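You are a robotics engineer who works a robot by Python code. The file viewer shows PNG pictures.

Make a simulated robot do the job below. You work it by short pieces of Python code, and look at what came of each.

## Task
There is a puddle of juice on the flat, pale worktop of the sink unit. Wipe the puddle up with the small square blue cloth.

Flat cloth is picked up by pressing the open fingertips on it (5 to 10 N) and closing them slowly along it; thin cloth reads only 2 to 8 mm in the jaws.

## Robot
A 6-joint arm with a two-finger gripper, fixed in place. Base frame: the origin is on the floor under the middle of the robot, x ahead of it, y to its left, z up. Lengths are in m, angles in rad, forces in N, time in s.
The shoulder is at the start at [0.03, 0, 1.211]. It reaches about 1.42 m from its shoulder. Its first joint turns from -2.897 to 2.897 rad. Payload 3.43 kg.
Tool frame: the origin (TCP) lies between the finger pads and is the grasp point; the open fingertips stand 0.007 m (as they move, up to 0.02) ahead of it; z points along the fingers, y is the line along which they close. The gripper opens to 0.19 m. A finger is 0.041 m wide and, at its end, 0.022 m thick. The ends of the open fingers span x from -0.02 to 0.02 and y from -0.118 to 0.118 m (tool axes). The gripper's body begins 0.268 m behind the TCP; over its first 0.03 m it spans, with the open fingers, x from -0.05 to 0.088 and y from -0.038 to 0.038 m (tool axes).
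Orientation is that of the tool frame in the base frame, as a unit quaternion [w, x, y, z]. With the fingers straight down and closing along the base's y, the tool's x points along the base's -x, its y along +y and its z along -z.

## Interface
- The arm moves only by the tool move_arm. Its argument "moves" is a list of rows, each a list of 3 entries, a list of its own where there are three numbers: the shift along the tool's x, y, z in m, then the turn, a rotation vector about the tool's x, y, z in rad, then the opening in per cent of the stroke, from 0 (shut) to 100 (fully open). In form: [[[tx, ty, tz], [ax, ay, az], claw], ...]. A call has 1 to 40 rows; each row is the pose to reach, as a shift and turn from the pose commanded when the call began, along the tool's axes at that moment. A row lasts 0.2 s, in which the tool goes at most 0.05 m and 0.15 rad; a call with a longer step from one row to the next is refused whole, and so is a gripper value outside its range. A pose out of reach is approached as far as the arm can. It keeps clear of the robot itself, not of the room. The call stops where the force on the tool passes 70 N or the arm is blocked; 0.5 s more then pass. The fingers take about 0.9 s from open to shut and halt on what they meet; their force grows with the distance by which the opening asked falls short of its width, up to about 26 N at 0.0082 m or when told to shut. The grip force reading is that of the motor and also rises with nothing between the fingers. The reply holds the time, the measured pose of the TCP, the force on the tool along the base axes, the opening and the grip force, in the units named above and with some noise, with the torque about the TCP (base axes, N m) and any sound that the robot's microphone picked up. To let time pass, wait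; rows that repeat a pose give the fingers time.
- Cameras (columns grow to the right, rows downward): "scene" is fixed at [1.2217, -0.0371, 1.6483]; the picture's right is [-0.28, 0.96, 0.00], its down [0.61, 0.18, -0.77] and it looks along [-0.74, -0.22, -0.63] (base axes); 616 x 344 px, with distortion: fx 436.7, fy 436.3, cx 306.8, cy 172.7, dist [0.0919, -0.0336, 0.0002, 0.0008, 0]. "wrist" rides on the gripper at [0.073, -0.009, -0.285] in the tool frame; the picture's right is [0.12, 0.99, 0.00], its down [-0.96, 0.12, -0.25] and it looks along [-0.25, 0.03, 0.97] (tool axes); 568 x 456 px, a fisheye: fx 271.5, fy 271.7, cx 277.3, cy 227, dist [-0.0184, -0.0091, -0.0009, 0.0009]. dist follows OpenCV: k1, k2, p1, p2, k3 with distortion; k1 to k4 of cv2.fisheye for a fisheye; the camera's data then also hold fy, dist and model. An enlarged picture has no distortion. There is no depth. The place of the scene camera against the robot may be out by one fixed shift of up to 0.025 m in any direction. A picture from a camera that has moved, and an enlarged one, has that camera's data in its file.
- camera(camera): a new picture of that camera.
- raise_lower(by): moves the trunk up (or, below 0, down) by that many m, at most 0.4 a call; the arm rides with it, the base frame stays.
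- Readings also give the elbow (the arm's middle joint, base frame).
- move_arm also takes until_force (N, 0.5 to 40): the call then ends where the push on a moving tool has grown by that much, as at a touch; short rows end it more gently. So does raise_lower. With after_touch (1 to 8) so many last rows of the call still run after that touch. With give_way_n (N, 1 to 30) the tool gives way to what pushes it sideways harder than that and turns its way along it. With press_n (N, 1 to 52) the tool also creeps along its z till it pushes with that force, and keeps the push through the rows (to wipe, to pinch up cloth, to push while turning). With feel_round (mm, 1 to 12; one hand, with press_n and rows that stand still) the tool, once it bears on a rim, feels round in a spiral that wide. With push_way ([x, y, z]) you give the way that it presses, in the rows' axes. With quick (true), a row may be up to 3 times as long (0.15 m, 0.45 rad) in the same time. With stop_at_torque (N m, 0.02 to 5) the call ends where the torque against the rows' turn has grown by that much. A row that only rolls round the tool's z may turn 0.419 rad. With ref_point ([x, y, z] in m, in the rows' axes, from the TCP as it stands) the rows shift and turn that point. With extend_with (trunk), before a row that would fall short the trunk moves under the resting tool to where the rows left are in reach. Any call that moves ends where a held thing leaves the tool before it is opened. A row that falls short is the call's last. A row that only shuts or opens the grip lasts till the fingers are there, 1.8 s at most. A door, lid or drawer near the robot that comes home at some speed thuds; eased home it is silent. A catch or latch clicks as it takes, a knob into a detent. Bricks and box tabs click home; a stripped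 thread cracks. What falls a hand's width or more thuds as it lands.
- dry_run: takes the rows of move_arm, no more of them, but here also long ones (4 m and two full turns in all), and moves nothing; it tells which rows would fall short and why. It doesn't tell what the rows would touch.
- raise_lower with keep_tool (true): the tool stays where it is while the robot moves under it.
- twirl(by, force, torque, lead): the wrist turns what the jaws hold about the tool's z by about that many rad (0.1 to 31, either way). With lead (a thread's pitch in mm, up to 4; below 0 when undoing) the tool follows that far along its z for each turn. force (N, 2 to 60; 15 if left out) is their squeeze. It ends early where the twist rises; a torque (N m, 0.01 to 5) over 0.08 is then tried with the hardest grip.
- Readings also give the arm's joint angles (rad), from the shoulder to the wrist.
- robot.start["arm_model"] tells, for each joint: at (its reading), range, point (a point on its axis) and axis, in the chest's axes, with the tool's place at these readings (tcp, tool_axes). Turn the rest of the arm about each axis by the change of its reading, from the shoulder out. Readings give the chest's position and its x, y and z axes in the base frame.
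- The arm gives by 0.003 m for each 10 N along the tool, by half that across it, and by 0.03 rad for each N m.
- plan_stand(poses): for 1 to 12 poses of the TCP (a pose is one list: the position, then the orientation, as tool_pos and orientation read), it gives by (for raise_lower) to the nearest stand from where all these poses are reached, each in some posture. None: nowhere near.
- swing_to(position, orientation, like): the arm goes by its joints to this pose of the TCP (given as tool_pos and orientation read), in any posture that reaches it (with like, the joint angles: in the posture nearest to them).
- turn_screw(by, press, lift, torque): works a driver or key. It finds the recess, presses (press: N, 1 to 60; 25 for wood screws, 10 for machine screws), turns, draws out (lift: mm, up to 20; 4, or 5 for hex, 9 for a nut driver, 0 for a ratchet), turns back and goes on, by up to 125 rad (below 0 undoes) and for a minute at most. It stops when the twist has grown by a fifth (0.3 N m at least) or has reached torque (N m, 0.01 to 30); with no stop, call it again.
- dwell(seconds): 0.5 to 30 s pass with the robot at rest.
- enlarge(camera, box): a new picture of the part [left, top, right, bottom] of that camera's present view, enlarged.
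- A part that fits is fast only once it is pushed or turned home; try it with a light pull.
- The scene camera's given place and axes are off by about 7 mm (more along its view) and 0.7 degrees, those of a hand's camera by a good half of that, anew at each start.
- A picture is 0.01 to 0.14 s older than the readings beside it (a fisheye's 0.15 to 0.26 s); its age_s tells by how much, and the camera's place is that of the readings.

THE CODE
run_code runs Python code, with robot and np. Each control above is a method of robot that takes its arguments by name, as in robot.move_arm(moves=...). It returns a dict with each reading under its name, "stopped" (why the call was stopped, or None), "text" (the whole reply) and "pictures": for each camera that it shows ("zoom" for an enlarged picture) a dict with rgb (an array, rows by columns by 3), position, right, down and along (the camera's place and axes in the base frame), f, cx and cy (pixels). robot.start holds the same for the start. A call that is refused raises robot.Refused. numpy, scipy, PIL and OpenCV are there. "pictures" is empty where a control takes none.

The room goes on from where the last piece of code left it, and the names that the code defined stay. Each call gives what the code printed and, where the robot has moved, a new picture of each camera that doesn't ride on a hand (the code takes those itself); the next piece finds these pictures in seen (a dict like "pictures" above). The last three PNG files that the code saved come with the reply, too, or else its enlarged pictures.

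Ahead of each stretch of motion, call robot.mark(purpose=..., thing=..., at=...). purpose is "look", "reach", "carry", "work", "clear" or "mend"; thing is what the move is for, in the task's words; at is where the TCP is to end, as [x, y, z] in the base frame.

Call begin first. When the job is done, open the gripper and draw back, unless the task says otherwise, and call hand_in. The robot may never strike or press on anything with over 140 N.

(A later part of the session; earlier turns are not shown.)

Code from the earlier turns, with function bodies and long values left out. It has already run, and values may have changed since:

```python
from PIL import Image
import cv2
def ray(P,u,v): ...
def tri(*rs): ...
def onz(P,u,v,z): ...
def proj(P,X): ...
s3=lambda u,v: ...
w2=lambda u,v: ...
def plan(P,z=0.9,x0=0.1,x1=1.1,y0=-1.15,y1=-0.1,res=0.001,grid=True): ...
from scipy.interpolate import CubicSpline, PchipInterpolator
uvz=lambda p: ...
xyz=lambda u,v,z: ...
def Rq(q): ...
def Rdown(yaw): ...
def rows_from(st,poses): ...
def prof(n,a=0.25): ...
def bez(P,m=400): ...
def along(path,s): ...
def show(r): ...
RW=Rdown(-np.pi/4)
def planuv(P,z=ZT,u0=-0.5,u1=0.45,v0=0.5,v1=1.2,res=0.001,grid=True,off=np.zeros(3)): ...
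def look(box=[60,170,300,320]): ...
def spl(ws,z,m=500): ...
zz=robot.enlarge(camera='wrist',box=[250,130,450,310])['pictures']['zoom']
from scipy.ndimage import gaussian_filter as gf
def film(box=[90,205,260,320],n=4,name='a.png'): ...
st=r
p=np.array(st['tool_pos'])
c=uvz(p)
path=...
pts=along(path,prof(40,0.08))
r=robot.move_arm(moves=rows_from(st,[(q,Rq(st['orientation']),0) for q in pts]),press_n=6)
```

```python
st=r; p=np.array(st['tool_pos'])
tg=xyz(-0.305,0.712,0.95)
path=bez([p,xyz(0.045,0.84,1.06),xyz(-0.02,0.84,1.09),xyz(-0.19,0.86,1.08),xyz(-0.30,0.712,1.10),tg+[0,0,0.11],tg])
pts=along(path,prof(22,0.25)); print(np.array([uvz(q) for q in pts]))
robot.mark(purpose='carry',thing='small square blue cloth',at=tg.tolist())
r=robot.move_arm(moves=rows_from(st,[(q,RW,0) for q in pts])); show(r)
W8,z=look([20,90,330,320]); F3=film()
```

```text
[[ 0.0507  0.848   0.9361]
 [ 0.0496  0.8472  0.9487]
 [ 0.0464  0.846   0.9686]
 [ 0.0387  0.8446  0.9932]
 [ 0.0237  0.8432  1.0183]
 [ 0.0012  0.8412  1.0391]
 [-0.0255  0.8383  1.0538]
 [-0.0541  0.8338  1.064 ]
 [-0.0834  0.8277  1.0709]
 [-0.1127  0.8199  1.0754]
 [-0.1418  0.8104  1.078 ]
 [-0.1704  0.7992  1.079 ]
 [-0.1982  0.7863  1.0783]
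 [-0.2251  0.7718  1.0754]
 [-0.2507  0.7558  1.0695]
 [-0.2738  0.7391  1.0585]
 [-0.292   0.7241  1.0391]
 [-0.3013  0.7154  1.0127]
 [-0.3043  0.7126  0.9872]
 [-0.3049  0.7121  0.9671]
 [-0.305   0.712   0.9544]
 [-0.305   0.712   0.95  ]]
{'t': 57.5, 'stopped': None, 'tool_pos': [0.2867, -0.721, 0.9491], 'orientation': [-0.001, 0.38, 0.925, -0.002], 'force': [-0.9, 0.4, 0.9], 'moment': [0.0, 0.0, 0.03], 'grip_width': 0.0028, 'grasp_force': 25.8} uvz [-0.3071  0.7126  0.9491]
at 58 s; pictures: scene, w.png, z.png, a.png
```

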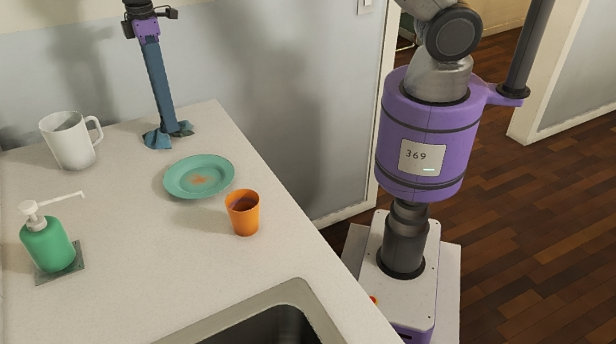

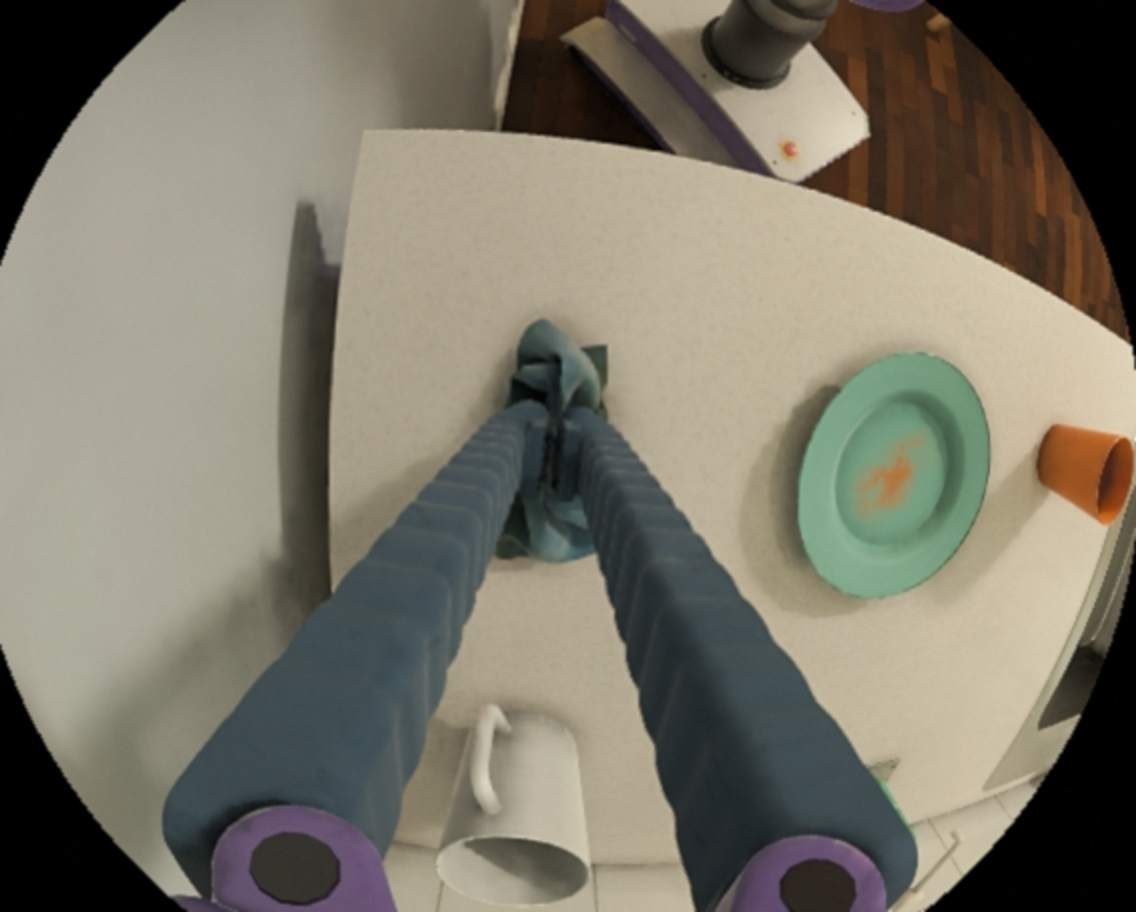

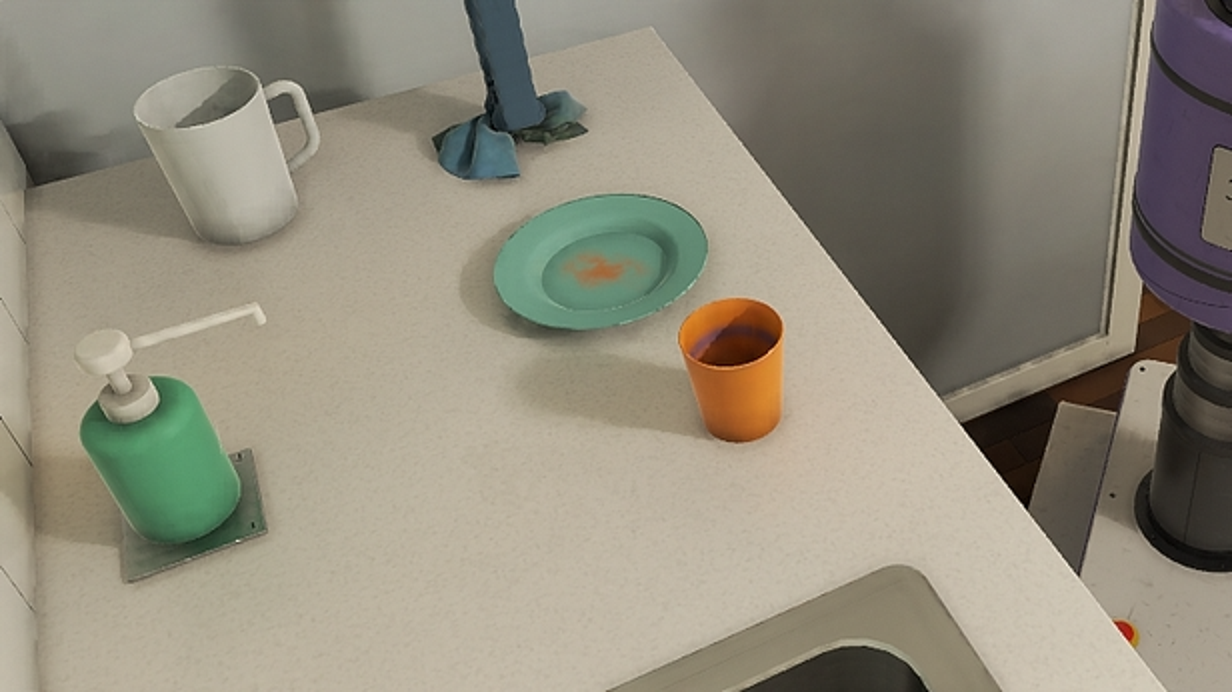

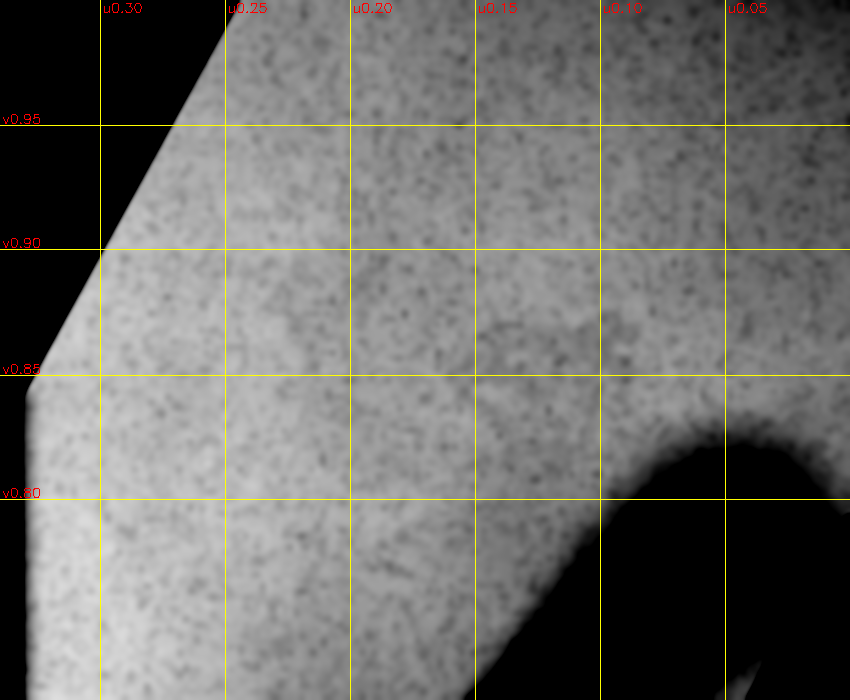

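```python
st=r; p=np.array(st['tool_pos'])
tg=xyz(-0.27,0.68,1.13)
pts=along(bez([p,p+[0,0,0.12],tg]),prof(9,0.35))
poses=[(p,Rq(st['orientation']),35)]+[(q,RW,35+25*(i+1)/9) for i,q in enumerate(pts)]
robot.mark(purpose='clear',thing='small square blue cloth',at=tg.tolist())
r=robot.move_arm(moves=rows_from(st,poses)); print(r['text'])
W9,z=look([20,90,330,320])
```

```text
t: 60.6
tool_pos: [0.2907, -0.6741, 1.1312]
orientation: [0.001, 0.384, 0.923, -0.001]
force: [-0.1, 0.5, 0.4]
moment: [-0.02, 0.01, 0.01]
grip_width: 0.1144
grasp_force: 0.0
joint angles: [1.203, 0.499, 0.0, 1.511, -0.002, 1.127, -0.414]
elbow: [0.1397, -0.2907, 1.6904]
joints allow a turn about the tool's z of: [3.316, -2.443]
trunk travel left (down, up): [-0.188, 0.252]
chest position: [0.0011, -0.0007, 1.2087]
chest axes: [[1.0, 0.0, -0.0003], [0.0, 1.0, 0.0], [0.0003, 0.0, 1.0]]
at 61 s; pictures: scene, w.png, z.png
```

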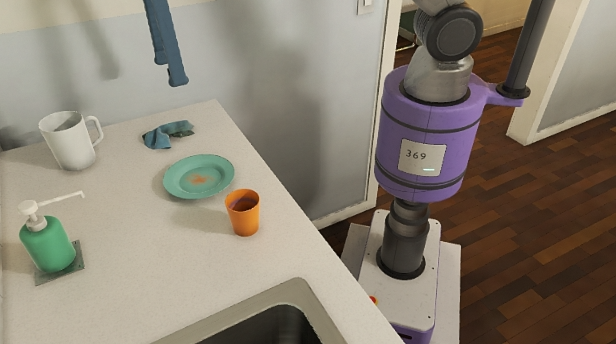

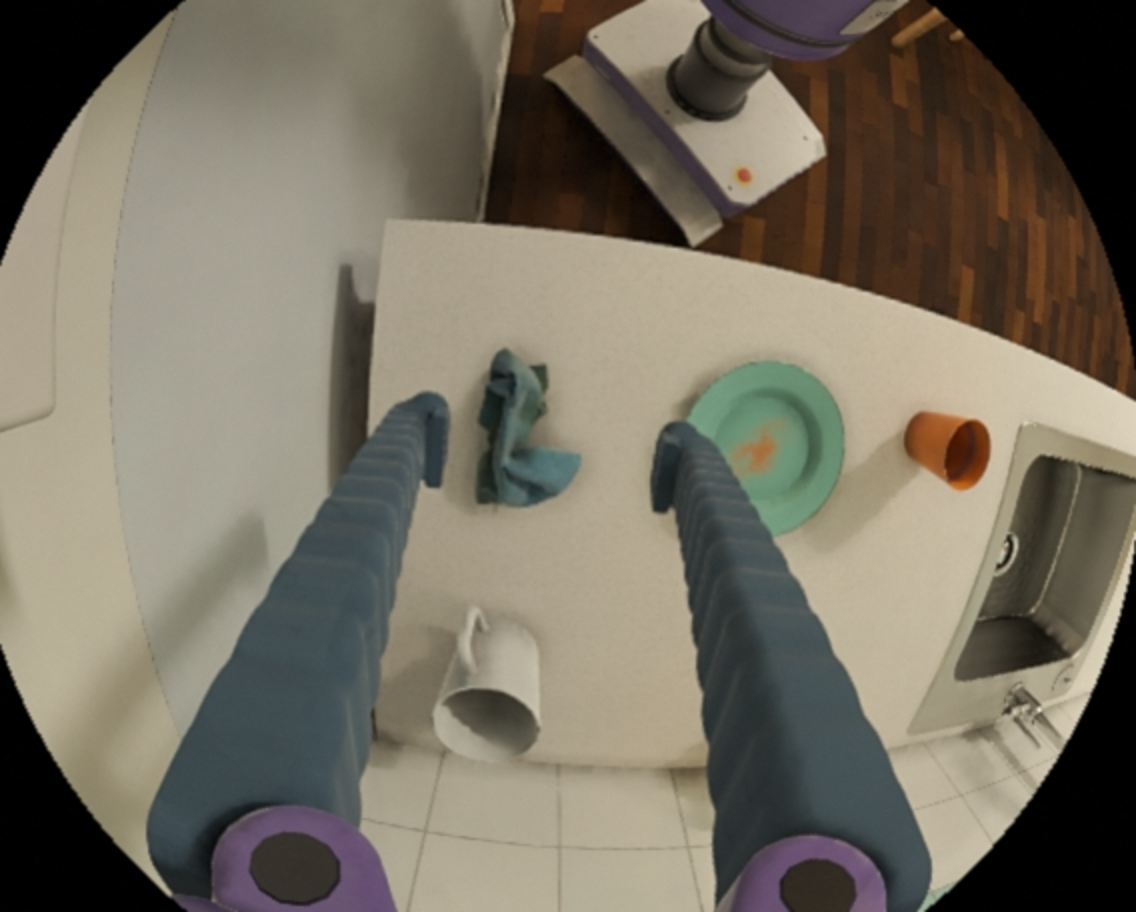

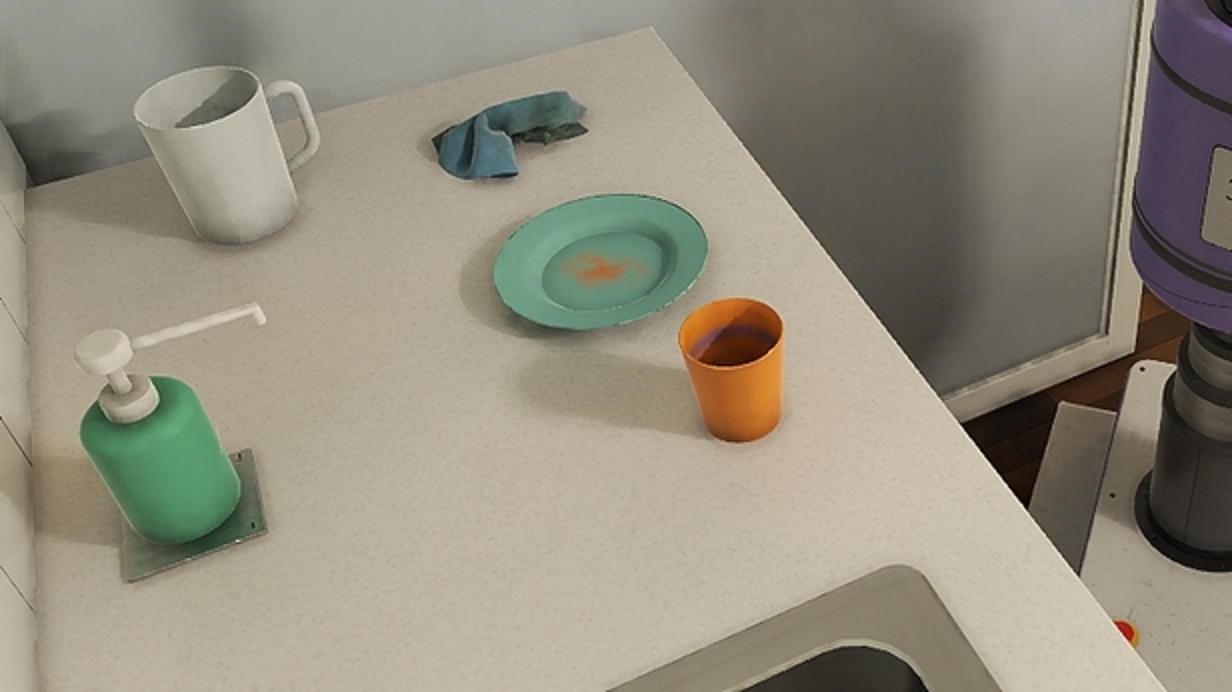

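Request:
hand_in()

```text
Handed in.
```

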